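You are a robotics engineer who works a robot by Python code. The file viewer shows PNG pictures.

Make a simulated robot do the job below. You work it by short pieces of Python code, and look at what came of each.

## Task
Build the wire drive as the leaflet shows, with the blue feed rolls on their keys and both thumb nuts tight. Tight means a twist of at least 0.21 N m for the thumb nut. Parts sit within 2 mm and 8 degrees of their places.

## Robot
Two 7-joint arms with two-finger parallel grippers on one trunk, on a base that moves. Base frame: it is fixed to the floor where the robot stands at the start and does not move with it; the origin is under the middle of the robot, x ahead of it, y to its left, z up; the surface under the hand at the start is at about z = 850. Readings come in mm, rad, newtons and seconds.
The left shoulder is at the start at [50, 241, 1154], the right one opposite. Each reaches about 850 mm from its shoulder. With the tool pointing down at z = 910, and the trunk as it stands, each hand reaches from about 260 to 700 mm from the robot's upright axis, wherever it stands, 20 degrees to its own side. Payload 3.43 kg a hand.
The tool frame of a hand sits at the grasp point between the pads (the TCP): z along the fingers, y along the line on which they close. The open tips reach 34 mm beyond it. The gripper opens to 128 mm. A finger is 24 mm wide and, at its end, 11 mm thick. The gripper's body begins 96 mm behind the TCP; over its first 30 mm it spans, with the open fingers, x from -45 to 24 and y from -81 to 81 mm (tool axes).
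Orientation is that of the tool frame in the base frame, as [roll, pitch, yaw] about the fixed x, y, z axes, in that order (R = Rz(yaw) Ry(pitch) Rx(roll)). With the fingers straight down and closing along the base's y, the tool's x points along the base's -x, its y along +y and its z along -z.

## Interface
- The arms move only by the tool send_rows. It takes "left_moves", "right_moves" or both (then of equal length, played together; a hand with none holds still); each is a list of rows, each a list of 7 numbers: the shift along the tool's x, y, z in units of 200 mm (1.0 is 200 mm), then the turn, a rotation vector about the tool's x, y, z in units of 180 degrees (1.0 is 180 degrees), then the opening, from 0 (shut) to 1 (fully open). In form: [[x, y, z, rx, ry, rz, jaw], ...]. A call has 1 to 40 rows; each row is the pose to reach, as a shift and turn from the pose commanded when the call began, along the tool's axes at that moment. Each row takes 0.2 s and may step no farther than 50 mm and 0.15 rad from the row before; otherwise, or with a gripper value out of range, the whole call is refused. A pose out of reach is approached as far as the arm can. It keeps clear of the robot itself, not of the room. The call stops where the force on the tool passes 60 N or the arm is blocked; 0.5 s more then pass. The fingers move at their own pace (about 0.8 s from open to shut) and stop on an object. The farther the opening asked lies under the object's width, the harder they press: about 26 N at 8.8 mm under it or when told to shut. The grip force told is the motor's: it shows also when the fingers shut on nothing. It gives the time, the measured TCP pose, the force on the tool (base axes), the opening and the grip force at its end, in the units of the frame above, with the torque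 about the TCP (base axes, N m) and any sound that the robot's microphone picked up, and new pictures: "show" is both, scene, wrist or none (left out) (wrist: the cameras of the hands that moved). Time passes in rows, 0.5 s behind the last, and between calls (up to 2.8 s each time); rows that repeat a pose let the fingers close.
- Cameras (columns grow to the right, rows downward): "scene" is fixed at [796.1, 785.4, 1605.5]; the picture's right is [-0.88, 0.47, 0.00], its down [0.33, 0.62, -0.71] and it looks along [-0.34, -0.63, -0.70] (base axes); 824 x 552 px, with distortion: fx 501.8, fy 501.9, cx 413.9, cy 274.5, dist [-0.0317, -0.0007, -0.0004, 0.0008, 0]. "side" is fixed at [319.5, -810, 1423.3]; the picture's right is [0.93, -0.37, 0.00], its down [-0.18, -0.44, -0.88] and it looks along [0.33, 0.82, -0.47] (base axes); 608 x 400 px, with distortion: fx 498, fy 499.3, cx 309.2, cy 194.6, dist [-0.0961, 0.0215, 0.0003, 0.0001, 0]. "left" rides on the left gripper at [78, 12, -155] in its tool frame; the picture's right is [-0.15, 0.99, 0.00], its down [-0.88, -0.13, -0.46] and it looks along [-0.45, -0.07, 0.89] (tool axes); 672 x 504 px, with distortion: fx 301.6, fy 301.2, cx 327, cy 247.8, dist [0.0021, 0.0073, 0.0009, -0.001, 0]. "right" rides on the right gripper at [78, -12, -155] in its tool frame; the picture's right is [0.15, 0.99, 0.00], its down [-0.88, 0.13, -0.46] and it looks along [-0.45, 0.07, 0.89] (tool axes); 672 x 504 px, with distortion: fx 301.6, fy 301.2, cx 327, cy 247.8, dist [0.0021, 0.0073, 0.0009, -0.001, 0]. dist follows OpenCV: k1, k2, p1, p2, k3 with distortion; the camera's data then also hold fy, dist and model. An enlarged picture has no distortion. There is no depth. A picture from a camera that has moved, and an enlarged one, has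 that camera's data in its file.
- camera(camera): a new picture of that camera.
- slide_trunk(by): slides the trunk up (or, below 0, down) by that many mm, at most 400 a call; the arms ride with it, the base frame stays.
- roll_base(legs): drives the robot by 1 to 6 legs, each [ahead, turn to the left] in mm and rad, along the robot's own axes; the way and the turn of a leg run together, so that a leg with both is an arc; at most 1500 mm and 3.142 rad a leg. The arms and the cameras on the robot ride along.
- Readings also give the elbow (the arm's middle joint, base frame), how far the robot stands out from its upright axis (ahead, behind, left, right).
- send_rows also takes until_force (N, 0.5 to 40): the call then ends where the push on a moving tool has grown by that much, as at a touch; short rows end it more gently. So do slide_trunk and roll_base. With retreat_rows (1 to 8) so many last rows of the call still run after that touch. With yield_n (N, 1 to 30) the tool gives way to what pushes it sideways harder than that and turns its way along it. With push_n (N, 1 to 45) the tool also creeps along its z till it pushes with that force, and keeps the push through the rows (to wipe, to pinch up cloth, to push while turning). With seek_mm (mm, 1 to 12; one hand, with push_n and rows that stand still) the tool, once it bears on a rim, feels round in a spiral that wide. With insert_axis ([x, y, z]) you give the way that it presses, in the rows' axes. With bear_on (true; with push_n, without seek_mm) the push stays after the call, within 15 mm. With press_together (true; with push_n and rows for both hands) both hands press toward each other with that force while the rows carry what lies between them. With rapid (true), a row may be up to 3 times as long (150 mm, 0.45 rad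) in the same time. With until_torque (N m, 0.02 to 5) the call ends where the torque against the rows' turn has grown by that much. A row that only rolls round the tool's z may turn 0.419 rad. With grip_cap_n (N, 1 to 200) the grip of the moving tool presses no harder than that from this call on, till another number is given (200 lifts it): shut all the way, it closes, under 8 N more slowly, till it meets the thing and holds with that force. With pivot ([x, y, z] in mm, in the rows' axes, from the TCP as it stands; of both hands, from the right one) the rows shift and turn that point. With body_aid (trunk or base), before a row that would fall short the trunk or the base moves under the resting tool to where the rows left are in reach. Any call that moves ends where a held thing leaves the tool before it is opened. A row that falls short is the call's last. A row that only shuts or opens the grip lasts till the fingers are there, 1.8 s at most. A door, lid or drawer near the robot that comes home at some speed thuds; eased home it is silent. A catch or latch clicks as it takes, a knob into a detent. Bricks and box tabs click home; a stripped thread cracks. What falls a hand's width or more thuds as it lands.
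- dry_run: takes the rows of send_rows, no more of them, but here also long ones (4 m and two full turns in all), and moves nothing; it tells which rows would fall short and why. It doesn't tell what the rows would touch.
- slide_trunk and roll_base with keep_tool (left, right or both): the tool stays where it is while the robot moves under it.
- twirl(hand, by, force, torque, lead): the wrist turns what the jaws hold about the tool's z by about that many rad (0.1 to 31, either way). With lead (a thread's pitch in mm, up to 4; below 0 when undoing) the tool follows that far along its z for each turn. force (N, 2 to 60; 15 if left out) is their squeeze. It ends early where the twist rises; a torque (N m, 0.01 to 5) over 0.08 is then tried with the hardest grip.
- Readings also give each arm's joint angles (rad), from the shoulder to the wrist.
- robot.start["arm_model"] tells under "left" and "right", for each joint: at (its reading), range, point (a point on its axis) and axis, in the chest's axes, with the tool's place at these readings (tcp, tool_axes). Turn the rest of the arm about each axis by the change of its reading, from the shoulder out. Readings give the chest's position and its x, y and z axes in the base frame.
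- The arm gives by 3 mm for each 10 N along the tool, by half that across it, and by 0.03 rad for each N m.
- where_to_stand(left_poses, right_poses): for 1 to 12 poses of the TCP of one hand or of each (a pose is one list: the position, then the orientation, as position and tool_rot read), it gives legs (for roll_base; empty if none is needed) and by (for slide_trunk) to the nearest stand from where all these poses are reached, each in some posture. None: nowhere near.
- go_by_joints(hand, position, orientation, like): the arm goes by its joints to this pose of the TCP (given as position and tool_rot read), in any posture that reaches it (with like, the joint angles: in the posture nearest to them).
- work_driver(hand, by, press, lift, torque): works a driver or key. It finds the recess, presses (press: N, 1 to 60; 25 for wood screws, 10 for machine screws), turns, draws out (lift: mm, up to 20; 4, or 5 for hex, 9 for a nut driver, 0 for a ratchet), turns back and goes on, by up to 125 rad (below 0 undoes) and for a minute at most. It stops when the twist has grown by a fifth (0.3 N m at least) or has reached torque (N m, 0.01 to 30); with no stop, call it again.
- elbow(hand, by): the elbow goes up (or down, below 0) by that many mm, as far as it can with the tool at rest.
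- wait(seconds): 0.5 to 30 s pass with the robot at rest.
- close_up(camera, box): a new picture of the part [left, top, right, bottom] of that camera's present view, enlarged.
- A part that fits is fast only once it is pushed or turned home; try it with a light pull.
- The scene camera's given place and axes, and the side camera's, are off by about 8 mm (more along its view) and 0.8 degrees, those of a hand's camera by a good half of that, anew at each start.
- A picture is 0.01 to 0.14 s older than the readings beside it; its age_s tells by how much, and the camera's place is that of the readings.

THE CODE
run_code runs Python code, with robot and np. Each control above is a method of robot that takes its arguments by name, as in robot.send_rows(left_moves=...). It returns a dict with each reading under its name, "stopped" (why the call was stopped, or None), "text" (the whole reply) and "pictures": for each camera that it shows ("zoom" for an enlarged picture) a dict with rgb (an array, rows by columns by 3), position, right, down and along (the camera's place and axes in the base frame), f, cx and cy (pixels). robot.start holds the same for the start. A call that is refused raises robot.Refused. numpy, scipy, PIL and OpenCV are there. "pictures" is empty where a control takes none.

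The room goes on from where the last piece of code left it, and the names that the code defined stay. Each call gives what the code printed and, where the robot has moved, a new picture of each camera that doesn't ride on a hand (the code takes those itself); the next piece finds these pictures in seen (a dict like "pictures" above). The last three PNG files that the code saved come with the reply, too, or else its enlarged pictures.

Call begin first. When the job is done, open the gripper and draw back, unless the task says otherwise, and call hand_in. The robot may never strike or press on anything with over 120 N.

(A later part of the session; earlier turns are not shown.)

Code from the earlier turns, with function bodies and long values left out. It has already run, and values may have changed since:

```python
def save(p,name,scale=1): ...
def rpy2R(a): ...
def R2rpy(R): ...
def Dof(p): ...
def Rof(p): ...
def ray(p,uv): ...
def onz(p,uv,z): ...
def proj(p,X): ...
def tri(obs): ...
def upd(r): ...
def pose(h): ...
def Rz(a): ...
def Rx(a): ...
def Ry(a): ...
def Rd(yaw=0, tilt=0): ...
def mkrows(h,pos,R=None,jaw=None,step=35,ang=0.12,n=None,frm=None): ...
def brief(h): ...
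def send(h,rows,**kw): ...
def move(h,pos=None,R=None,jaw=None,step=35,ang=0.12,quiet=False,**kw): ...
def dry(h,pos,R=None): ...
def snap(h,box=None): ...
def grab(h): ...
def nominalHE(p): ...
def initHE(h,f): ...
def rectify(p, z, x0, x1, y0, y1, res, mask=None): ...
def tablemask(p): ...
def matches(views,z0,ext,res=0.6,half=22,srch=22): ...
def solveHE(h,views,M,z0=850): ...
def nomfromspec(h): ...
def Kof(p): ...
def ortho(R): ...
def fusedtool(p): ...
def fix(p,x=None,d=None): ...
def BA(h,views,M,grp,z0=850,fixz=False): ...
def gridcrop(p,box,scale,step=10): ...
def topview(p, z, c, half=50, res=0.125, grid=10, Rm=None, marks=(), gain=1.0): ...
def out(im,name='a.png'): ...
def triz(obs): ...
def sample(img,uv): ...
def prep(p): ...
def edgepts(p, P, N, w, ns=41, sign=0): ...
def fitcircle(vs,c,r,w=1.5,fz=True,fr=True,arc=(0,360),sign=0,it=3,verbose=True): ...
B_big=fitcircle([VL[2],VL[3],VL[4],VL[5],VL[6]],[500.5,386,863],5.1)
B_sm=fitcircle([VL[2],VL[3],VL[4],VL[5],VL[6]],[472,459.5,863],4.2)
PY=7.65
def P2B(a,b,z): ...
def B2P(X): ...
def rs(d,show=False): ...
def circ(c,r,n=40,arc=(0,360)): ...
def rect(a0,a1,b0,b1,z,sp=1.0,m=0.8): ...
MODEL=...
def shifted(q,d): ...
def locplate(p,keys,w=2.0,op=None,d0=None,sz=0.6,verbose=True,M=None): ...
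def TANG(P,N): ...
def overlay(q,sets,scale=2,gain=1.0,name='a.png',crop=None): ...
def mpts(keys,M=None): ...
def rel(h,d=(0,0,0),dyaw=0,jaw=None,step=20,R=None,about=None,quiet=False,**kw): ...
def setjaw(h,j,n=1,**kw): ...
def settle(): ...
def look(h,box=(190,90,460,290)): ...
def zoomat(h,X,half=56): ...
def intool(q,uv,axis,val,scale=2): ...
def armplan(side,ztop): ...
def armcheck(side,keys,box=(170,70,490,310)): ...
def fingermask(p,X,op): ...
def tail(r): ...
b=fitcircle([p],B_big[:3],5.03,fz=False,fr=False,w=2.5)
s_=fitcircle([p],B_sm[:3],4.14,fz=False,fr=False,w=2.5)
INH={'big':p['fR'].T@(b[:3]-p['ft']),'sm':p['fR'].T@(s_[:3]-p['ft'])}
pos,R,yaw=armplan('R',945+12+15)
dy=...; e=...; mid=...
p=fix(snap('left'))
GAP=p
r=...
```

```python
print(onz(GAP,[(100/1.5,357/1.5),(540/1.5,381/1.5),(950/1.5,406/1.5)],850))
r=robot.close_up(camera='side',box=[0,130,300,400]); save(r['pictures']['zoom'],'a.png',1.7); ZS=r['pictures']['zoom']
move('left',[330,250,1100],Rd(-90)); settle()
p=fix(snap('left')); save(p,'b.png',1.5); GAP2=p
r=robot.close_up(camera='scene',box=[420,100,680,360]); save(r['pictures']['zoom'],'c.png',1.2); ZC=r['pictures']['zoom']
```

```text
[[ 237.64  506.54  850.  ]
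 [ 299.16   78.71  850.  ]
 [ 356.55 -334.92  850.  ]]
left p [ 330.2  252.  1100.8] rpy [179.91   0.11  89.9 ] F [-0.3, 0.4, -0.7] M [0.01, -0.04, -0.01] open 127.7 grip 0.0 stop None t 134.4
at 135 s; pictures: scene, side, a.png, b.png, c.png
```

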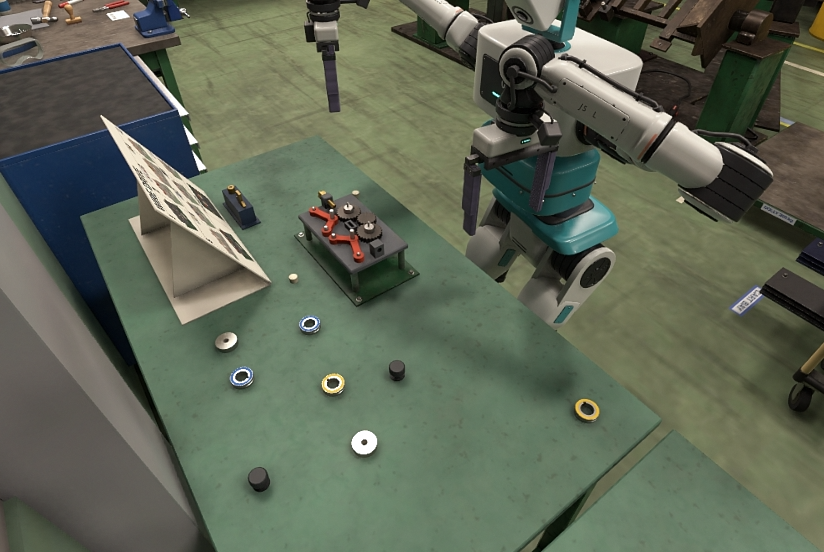

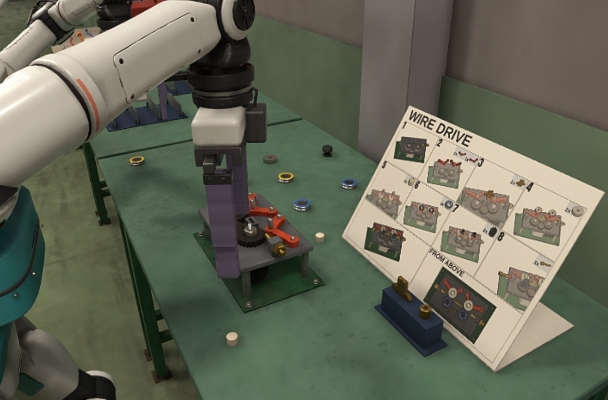

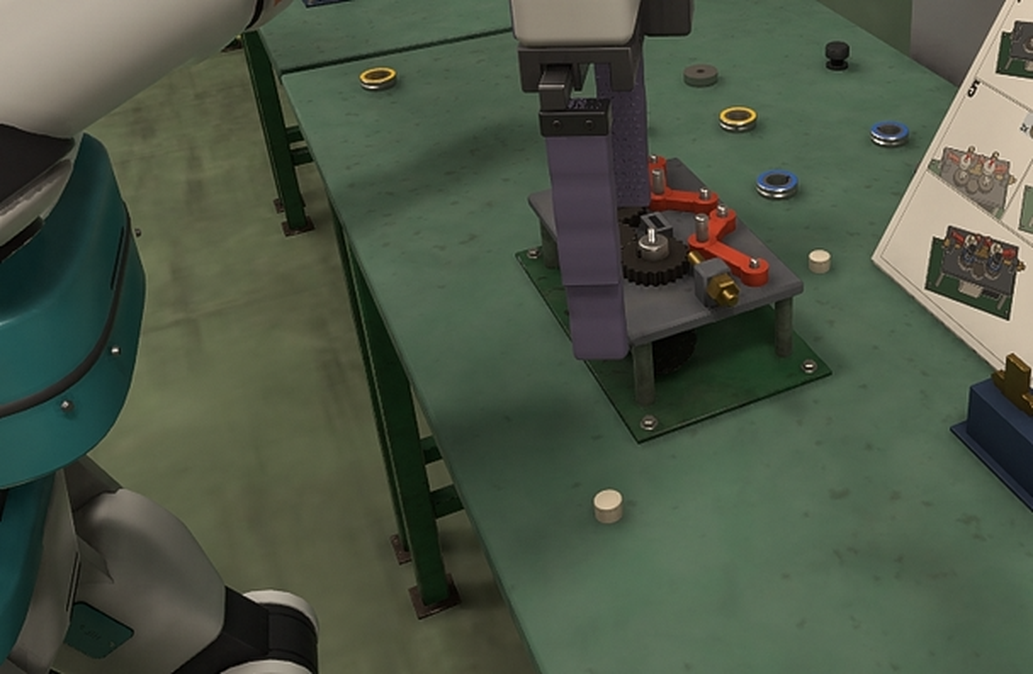

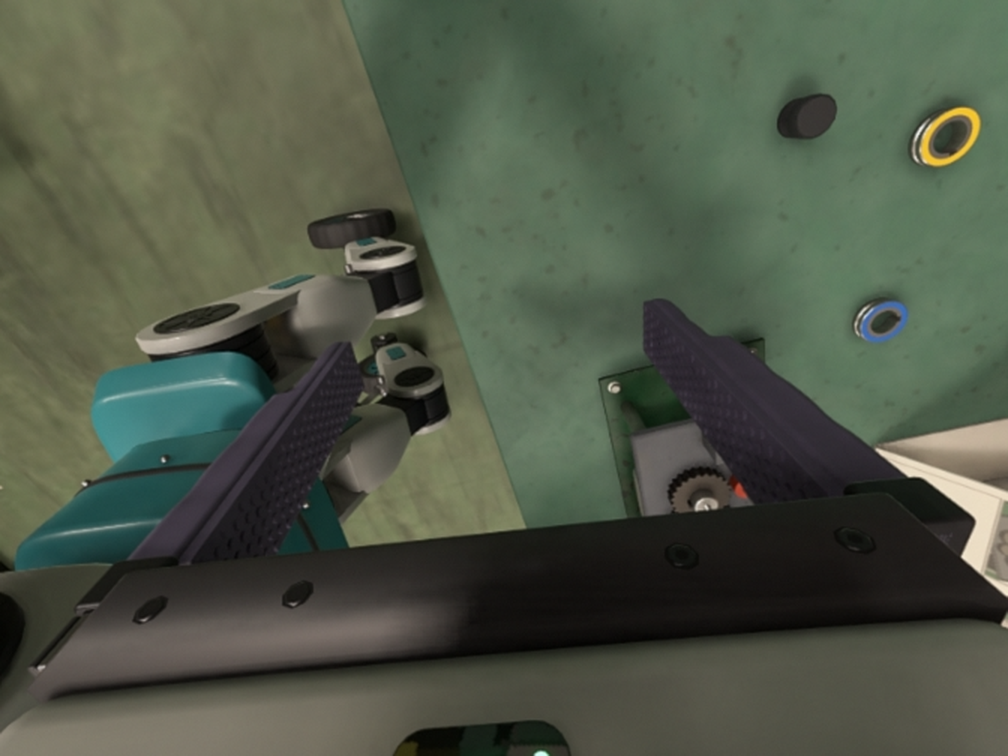

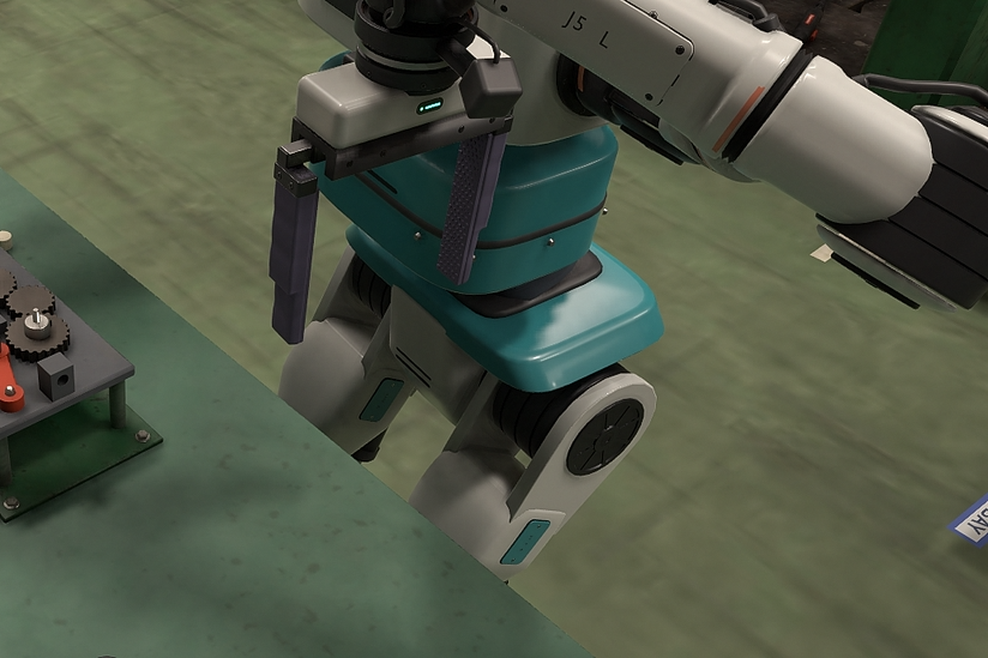

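```python
print('legs',onz(ZS,np.array([(432,600),(403,548),(297,228)])/1.7,0))
print('knee R',tri([(ZS,np.array((300,595))/1.7),(GAP2,np.array((443,418))/1.5)]))
print('waist stud',tri([(ZS,np.array((138,232))/1.7),(ZC,np.array((474,256))/1.2)]))
for y in (-100,0,100): 
    d=ray(ZS,np.array((147,290))/1.7)[0]; o=np.array(ZS['position']); print(y,o+d*(y-o[1])/d[1])
for h,pp,t in [('right',[700,-260,960],0),('right',[700,-260,940],0),('right',[715,-325,935],0)]:
    dry(h,pp,Rd(7.6,t))
```

```text
legs [[ 279.53  552.38    0.  ]
 [ 249.48  674.06    0.  ]
 [ 121.13 1754.58    0.  ]]
knee R (array([204.15, -35.45, 659.54]), [4.329817446303749, 4.32981744630376])
waist stud (array([124.51, 119.93, 938.74]), [13.275166264293764, 13.275166264293752])
-100 [ 173.39 -100.   1005.25]
0 [152.82   0.   946.37]
100 [132.24 100.   887.48]
right hand would fall short: row 7, 8 (row 7: joint 7 at its end (1 is at the shoulder); short by 18.0 mm and 0.035 rad; no clear posture reaches the last pose from here; it does with the base 100.0 mm ahead and 0.0 to the left; it does with the tool turned by [0.07, -0.524, 0.0] rad about the base axes; with body_aid the robot looks for a place from which the rows are in reach)
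right hand would fall short: row 7, 8 (row 7: joint 7 at its end (1 is at the shoulder); short by 16.0 mm and 0.017 rad; no clear posture reaches the last pose from here; it does with the base 100.0 mm ahead and 0.0 to the left; it does with the tool turned by [0.07, -0.524, 0.0] rad about the base axes; with body_aid the robot looks for a place from which the rows are in reach)
right hand would fall short: row 7, 8 (row 7: joint 7 at its end (1 is at the shoulder); short by 42.0 mm and 0.052 rad; no clear posture reaches the last pose from here; it does with the base 200.0 mm ahead and 0.0 to the left; it does with the tool turned by [0.07, -0.524, 0.0] rad about the base axes; with body_aid the robot looks for a place from which the rows are in reach)
at 135 s; pictures: scene, side
```

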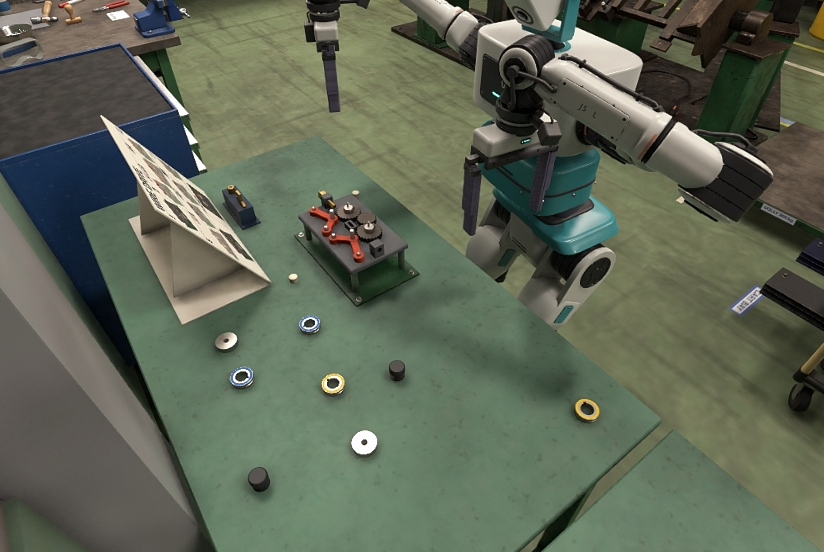

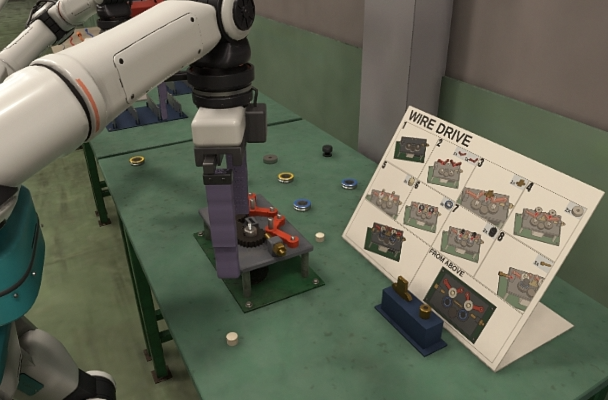

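```python
r=upd(robot.roll_base(legs=[[80,0]])); print(r['text'])
move('left',[300,330,1080],Rd(-90)); settle()
p=fix(snap('left')); save(p,'b.png',1.5); GAP3=p
r=robot.close_up(camera='side',box=[0,130,300,400]); save(r['pictures']['zoom'],'a.png',1.7); ZS=r['pictures']['zoom']
```

```text
time: 136.2
left_position: [410.3, 251.2, 1101.6]
left_tool_rot: [3.14, 0.002, 1.569]
left_ft_force: [-0.1, 0.8, -0.3]
left_moment: [-0.03, 0.01, 0.0]
left_opening: 127.7
left_gripper_force: 0.0
left_joint angles: [2.147, 1.065, -1.567, 2.119, 2.086, -1.843, -0.445]
left_elbow: [271.1, 506.7, 1246.3]
right_position: [502.5, -300.1, 1117.9]
right_tool_rot: [-3.137, 0.005, 2.798]
right_ft_force: [0.1, -0.1, 0.1]
right_moment: [0.01, 0.03, 0.0]
right_opening: 127.8
right_gripper_force: 0.0
right_joint angles: [2.372, 0.949, -1.972, 1.737, -1.094, 1.765, -2.058]
right_elbow: [274.7, -483.3, 1287.1]
trunk travel left (down, up): [-325.0, 76.0]
robot x, y, heading: [82.0, -1.2, 0.001]
stands out: [468.0, 280.0, 563.0, 553.0]
chest position: [81.0, -0.3, 1154.1]
chest axes: [[1.0, 0.0, -0.0005], [0.0, 1.0, 0.0], [0.0005, 0.0, 1.0]]
left p [ 299.7  330.7 1078.9] rpy [179.85   0.11  89.9 ] F [-0.2, 0.6, 1.0] M [-0.04, 0.01, 0.0] open 127.7 grip 0.0 stop None t 137.9
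at 138 s; pictures: scene, side, b.png, a.png
```

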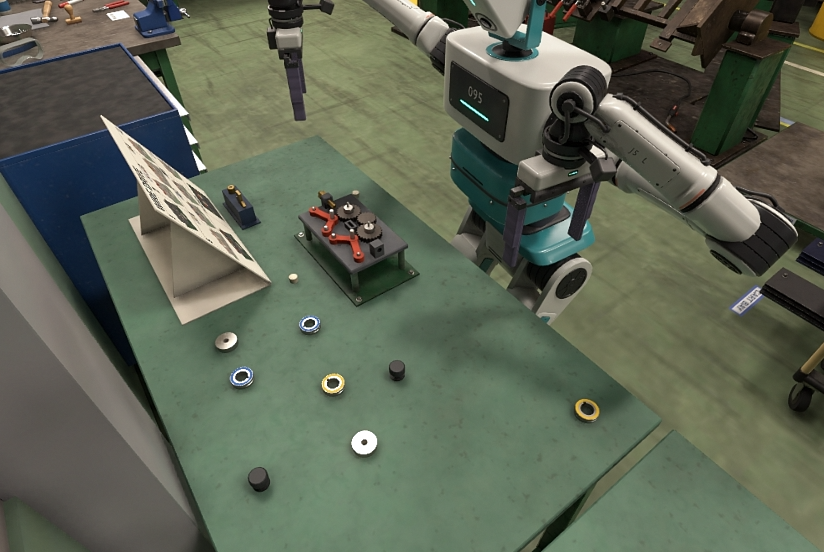

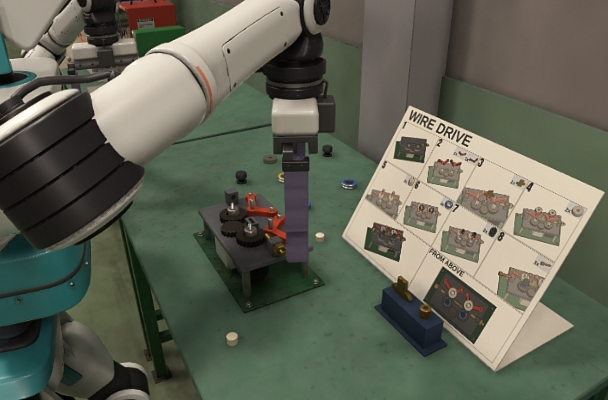

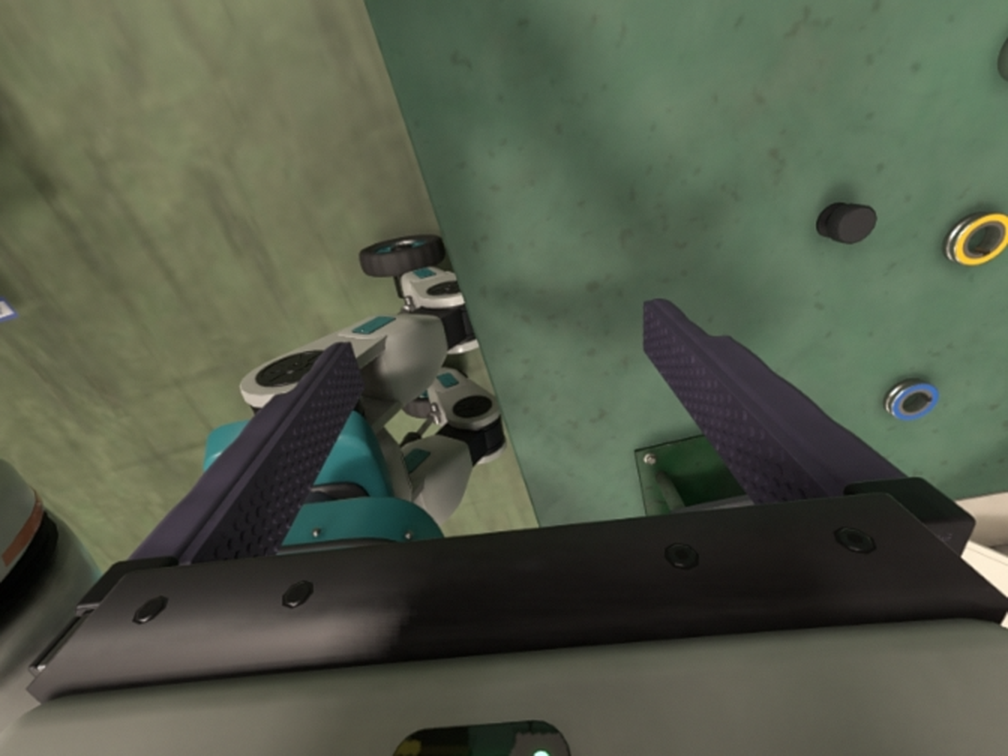

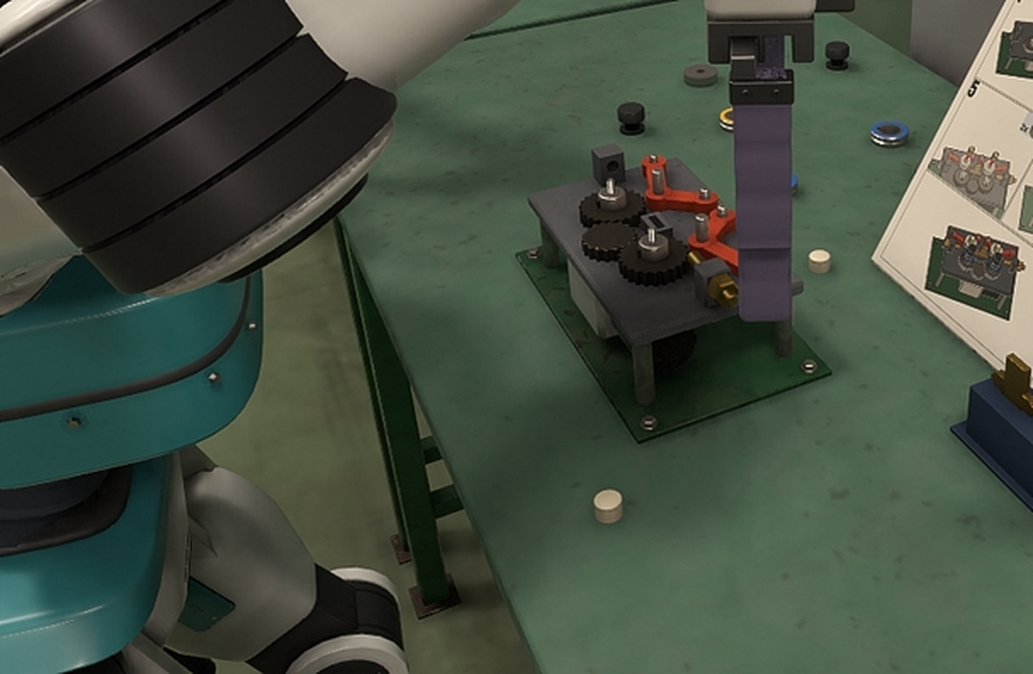

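```python
move('left',[380,350,1100],Rd(-60),quiet=True)
r=upd(robot.roll_base(legs=[[42,0]])); print(r['robot x, y, heading'],r['stopped']); tail(r)
move('right',[520,-30,1050],Rd(7.6),jaw=1.0); settle()
q=locplate(look('right',(190,110,480,330)),['sock','slot','hubL','hubR','iL','iR','oL','oR','block','studL','studR'],w=3.5)
overlay(q,[(mpts(MODEL),(0,255,255))],scale=1.5); QR1=q
dry('right',[680,-290,1010],Rd(7.6))
move('right',[600,-290,1060],Rd(7.6),quiet=True)
move('right',[680,-290,1010],Rd(7.6)); settle()
H1=fix(look('right',(220,130,430,290))); save(H1,'b.png',2)
```

```text
[121.8, 3.0, 0.002] None
right p [ 520.6  -31.5 1047.8] rpy [-179.79   -0.06 -172.52] F [-0.9, -1.0, -0.1] M [-0.02, 0.0, 0.02] open 127.8 grip 0.0 stop None t 143.5
loc d [0.12 1.07 0.25] med 0.11 {'sock': (82, 0.08), 'slot': (48, 0.06), 'hubL': (60, 0.07), 'hubR': (59, 0.09), 'iL': (19, 0.25), 'iR': (19, 0.28), 'oR': (8, 0.12), 'block': (76, 0.12), 'studL': (16, 0.2), 'studR': (16, 0.17)}
every row is in reach
right p [ 680.1 -290.7 1008.8] rpy [ 179.97   -0.29 -172.  ] F [-0.1, 1.0, -0.1] M [-0.01, 0.0, 0.0] open 127.8 grip 0.1 stop None t 147.1
at 148 s; pictures: scene, side, a.png, b.png
```

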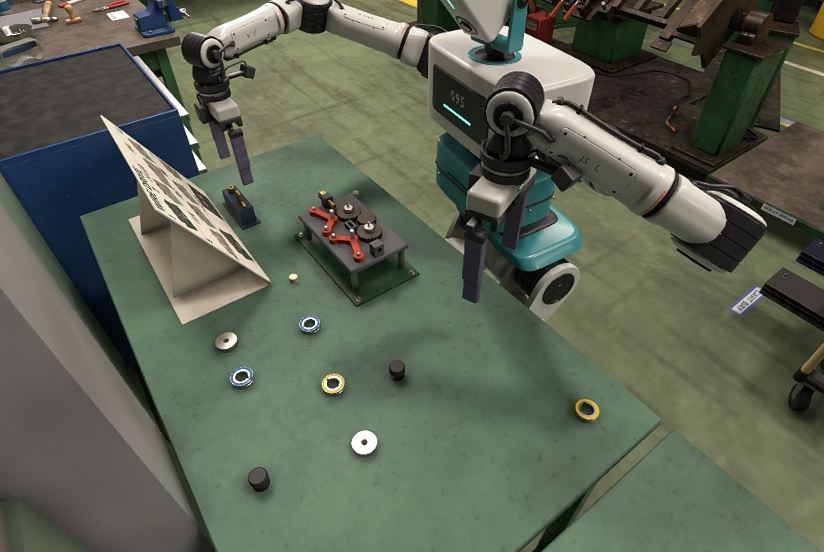

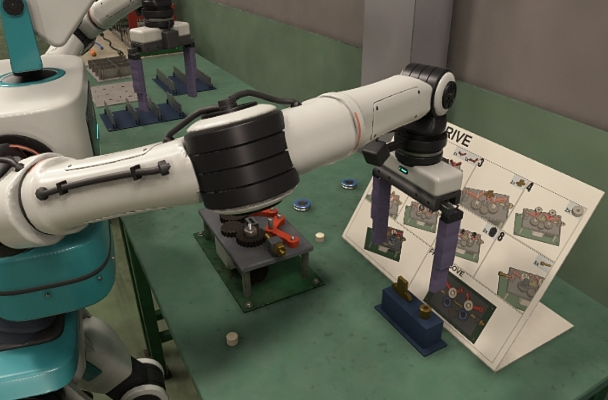

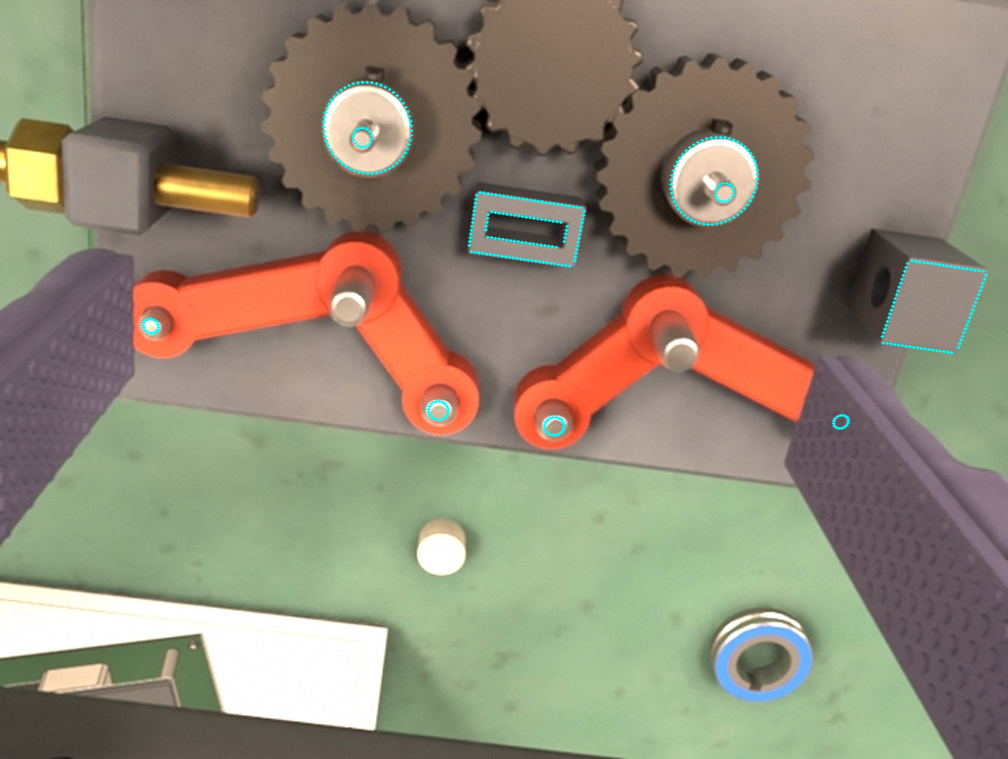

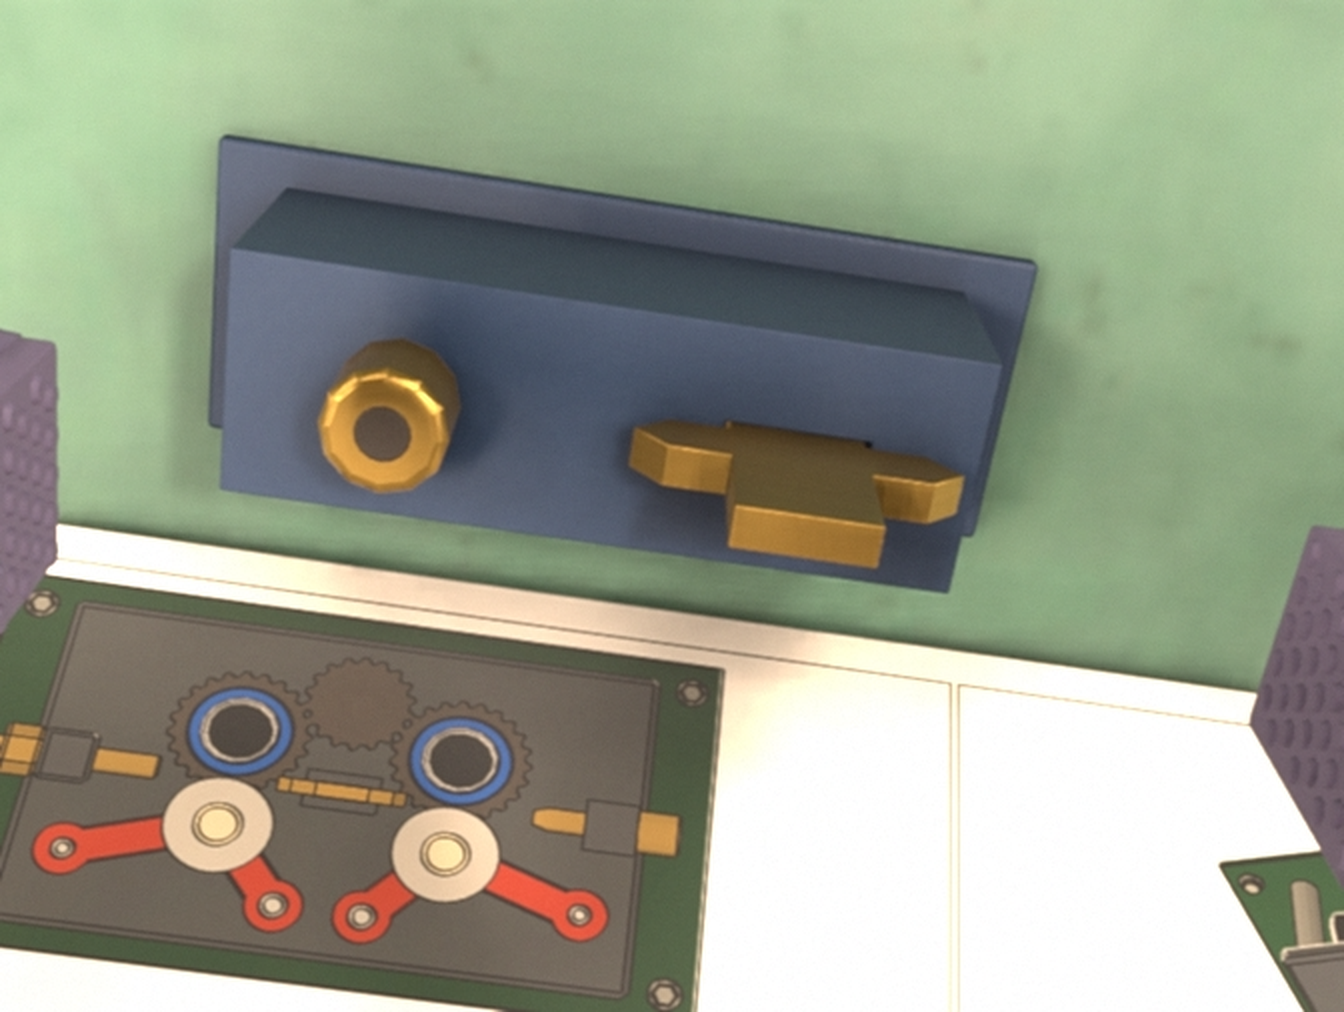

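```python
move('right',[680,-270,1010],Rd(7.6),jaw=0.35,quiet=True)
dry('right',[692,-262,990],Rd(-82.4))
move('right',[692,-262,1000],Rd(-82.4),jaw=0.35); settle()
H2=fix(look('right',(220,130,430,290))); save(H2,'a.png',2)
```

```text
every row is in reach
right p [ 690.3 -262.5 1000.1] rpy [179.91  -0.4   97.17] F [-0.3, 0.2, 0.2] M [0.02, 0.01, 0.02] open 45.2 grip 0.0 stop None t 152.1
at 153 s; pictures: scene, side, a.png
```

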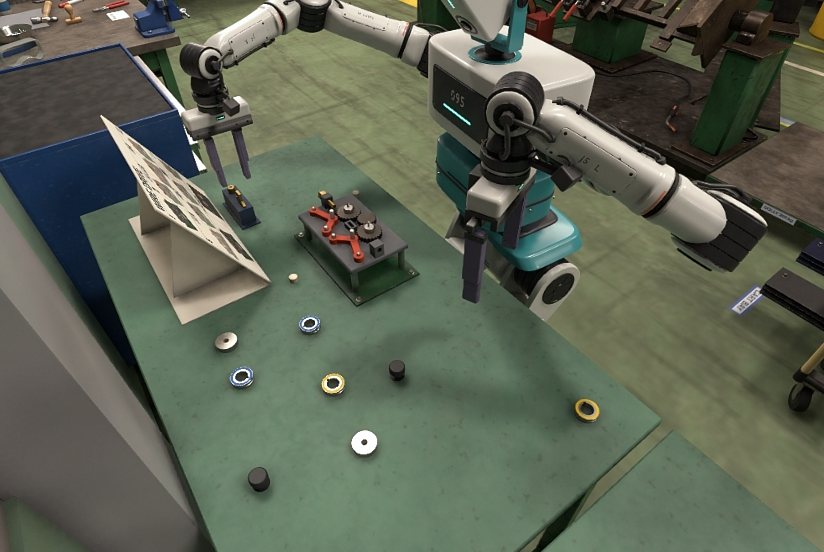

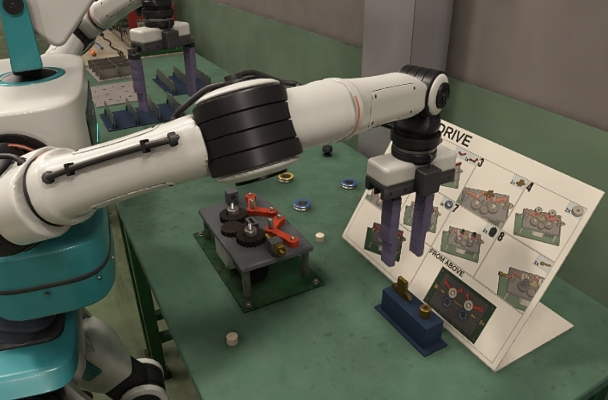

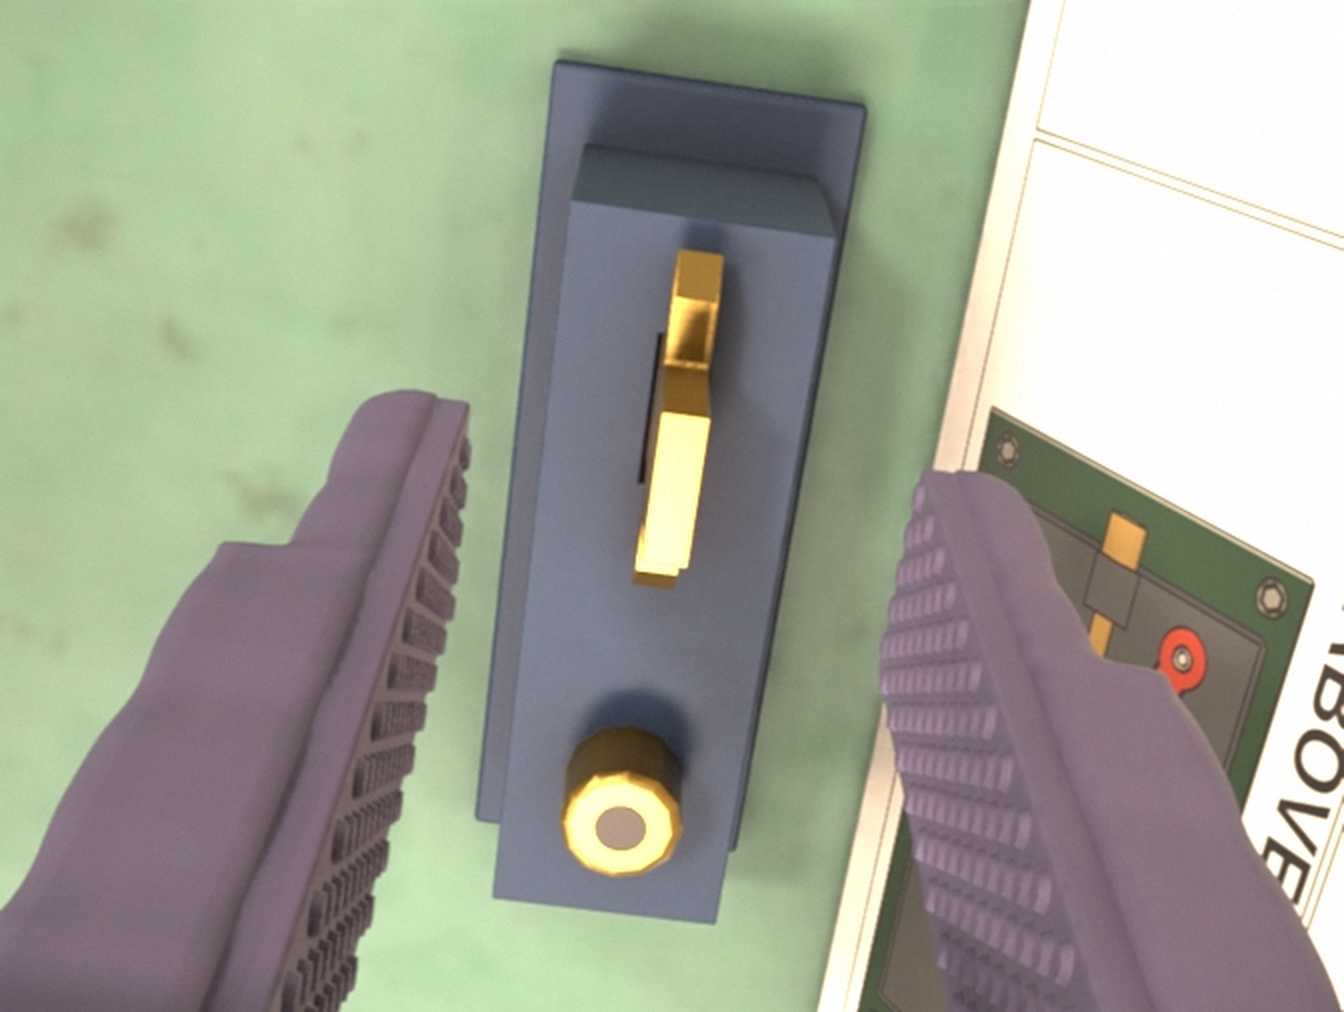

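```python
hp={'h--':((231,249),(493,897)),'h-+':((1000,364),(571,199)),'h++':((948,593),(835,238)),'h+-':((220,489),(716,923)),
't--':((734,506),(642,565)),'t-+':((884,525),(663,411)),'t++':((878,567),(709,417)),'t+-':((728,546),(687,569)),
'tip-':((963,478),(679,250)),'tip+':((956,514),(723,255)),'knee-':((930,484),(674,293)),'knee+':((924,523),(717,298)),'root-':((874,476),(667,365)),'inlet':((382,434),(620,828))}
HP={}
for k,(a,b) in hp.items():
    HP[k],e=tri([(H1,np.array(a)/2-.25),(H2,np.array(b)/2-.25)]); print(k,HP[k],B2P(HP[k]),np.round(e,2))
print(fitcircle([H2],HP['inlet'],8.5,fz=False),fitcircle([H1],HP['inlet'],8.5,fz=False))
```

```text
h-- [ 685.45 -354.55  897.05] [ 128.14 -354.61  897.05] [0.17 0.17]
h-+ [ 670.45 -246.2   895.78] [ 127.69 -245.23  895.78] [0.27 0.27]
h++ [ 705.66 -241.26  896.66] [ 163.24 -245.02  896.66] [0.25 0.25]
h+- [ 720.95 -349.9   896.36] [ 163.94 -354.73  896.36] [0.15 0.15]
t-- [ 690.35 -280.75  929.13] [ 142.82 -282.12  929.13] [0.14 0.14]
t-+ [ 687.59 -260.95  928.03] [ 142.72 -262.13  928.03] [0.19 0.19]
t++ [ 693.15 -259.91  928.76] [ 148.36 -261.84  928.76] [0.19 0.19]
t+- [ 696.01 -279.81  928.82] [ 148.55 -281.95  928.82] [0.13 0.13]
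tip- [ 685.74 -247.1   903.35] [ 142.72 -248.16  903.35] [0.36 0.36]
tip+ [ 691.36 -246.14  903.09] [ 148.42 -247.96  903.09] [0.24 0.24]
knee- [ 686.66 -252.    906.76] [ 142.98 -253.14  906.76] [0.62 0.62]
knee+ [ 692.19 -250.95  907.39] [ 148.61 -252.84  907.39] [0.64 0.64]
root- [ 687.72 -260.63  908.75] [ 142.88 -261.83  908.75] [0.04 0.04]
inlet [ 699.63 -327.67  913.25] [ 145.77 -329.86  913.25] [0.21 0.21]
circle [ 698.99 -327.49  913.25    7.82] medres 0.08 70
circle [ 699.7  -327.66  913.25    8.5 ] medres 0.10 72
[ 698.99 -327.49  913.25    7.82] [ 699.7  -327.66  913.25    8.5 ]
at 153 s; pictures: none, as the robot has not moved
```

```python
gc=P2B(145.6,-272,0)
move('right',gc+[0,0,972],Rd(PY-90),jaw=0.2,step=10); settle()
def guidepts(c,R,ztop):
    # c: centre of tab top; wing edges in a frame with yaw R
    P=[];N=[]
    for s in(-1,1):
        for b in np.arange(-9,9.1,1): P.append((s*2.85,b,0));N.append((s,0,0))
    for s in(-1,1):
        for a in np.arange(-2.2,2.3,0.4): P.append((a,s*10,0));N.append((0,s,0))
    return np.array(P)@R.T+c,np.array(N,float)@R.T
q=fix(look('right',(250,140,410,260)))
HM={'hold':rect(127.9,163.6,-354.7,-245.1,896.4),'tab':rect(142.75,148.45,-282,-262,928.8,0.5)}
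q=locplate(q,['hold','tab'],M=HM); overlay(q,[(mpts(HM,HM),(0,255,255))],scale=1.5)
print(B2P(q['ft']))
rel('right',gc+[0,0,944.5]-q['ft'],step=6); settle()
q=locplate(look('right',(250,140,410,260)),['hold','tab'],M=HM); print(B2P(q['ft'])); overlay(q,[(mpts(HM,HM),(0,255,255))],scale=1.5,name='b.png')
```

```text
right p [ 692.1 -268.8  971. ] rpy [-179.97   -0.06   97.4 ] F [0.2, 0.4, 0.0] M [0.01, -0.01, -0.01] open 24.9 grip 0.1 stop None t 153.6
loc d [ 0.57 -1.21 -0.37] med 0.06 {'hold': (105, 0.04), 'tab': (88, 0.07)}
[ 147.03 -272.73  970.97]
right p [ 691. -269.  944.] rpy [179.97  -0.23  97.86] F [0.2, -0.4, -0.3] M [-0.02, -0.02, -0.03] open 24.9 grip 0.1 stop None t 155.5
loc d [ 0.94 -0.48  0.23] med 0.06 {'hold': (66, 0.09), 'tab': (92, 0.05)}
[ 145.58 -271.37  944.28]
at 156 s; pictures: scene, side, a.png, b.png
```

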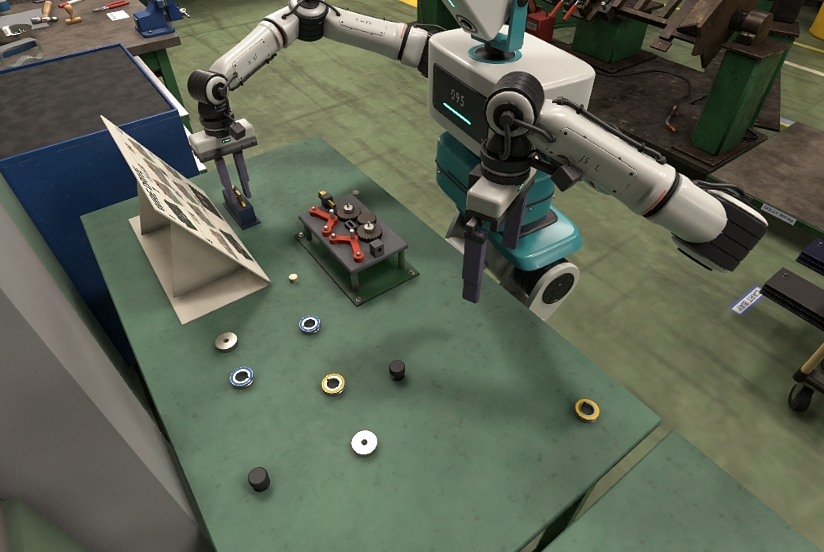

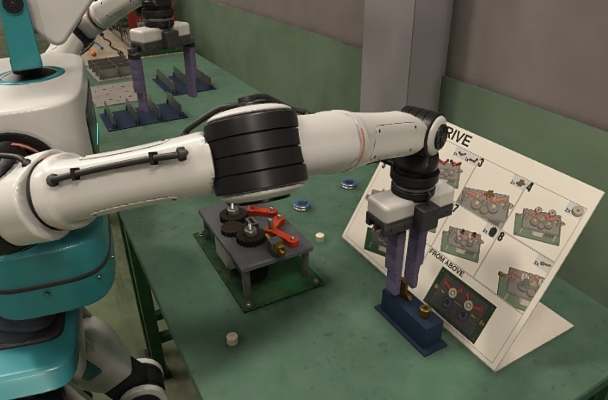

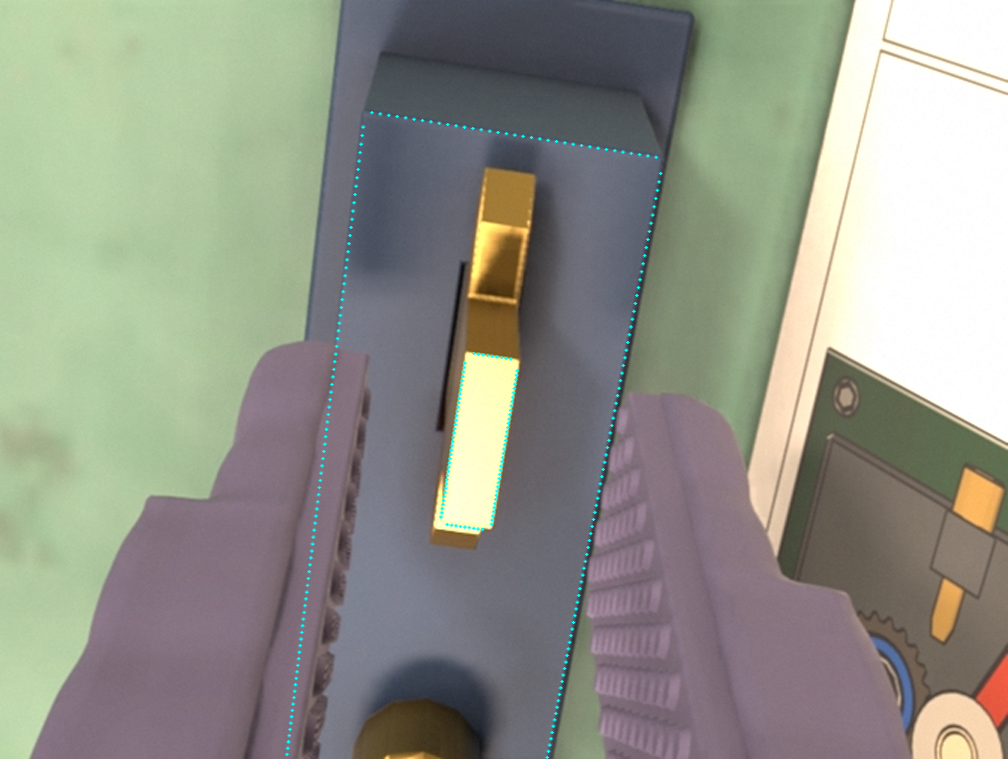

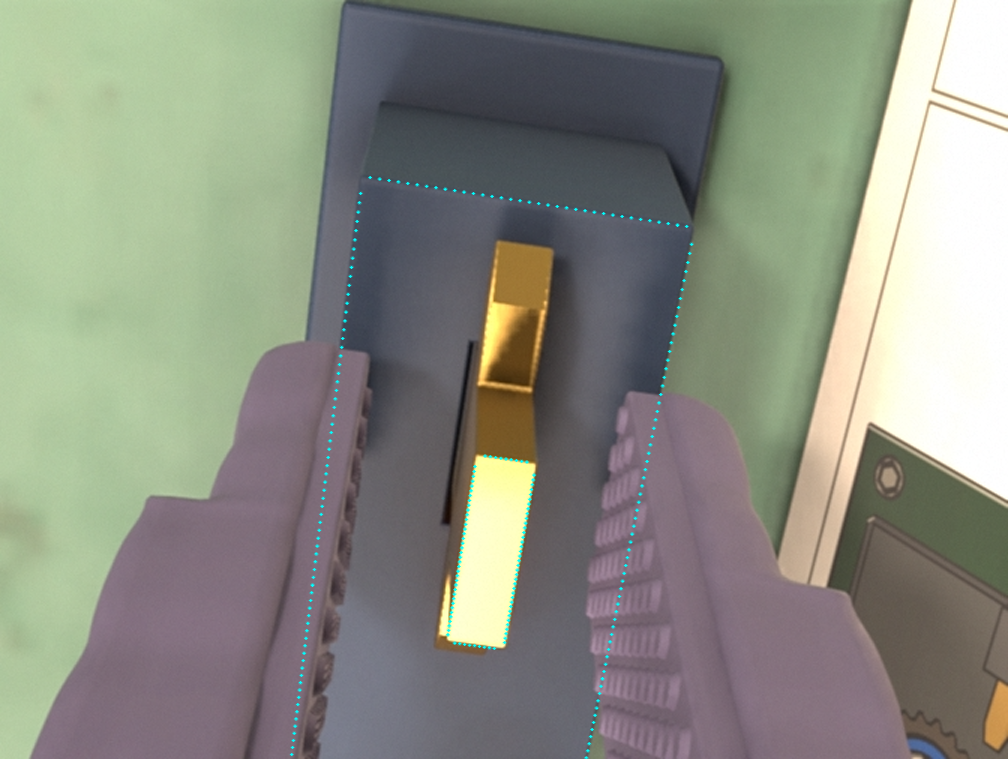

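```python
print(intool(q,[(368,355),(628,393)],2,34,scale=1.5))
setjaw('right',0.0,n=2); settle()
q=locplate(look('right',(250,140,410,260)),['hold'],M=HM); print(B2P(q['ft'])); QG0=q
r=rel('right',[0,0,25],step=2,until_force=8); tail(r)
rel('right',[0,0,25],step=8); settle()
QG1=fix(look('right',(250,140,410,260)))
out(np.hstack([QG0['rgb'],QG1['rgb']]),'a.png')
r=robot.close_up(camera='side',box=[355,225,455,300]); save(r['pictures']['zoom'],'b.png',1.5); ZS=r['pictures']['zoom']
```

```text
[[ 11.41 -14.46  34.  ]
 [ 11.37  12.64  34.  ]]
right p [ 691.3 -269.2  944.2] rpy [179.85  -0.23  97.86] F [1.9, -0.5, -0.4] M [0.0, -0.05, 0.01] open 5.1 grip 26.1 stop None t 156.9
loc d [ 0.9  -0.45  0.14] med 0.03 {'hold': (90, 0.03)}
[ 145.77 -271.35  944.21]
right p [ 690.7 -268.4  969.2] rpy [179.97  -0.23  97.86] F [-0.6, -0.2, -0.7] M [0.02, 0.01, -0.01] open 5.1 grip 25.8 stop None t 160.4
right p [ 690.7 -270.   995.4] rpy [179.97  -0.23  97.86] F [0.6, 1.1, -0.5] M [0.03, 0.01, -0.01] open 5.1 grip 25.9 stop None t 161.7
at 162 s; pictures: scene, side, a.png, b.png
```

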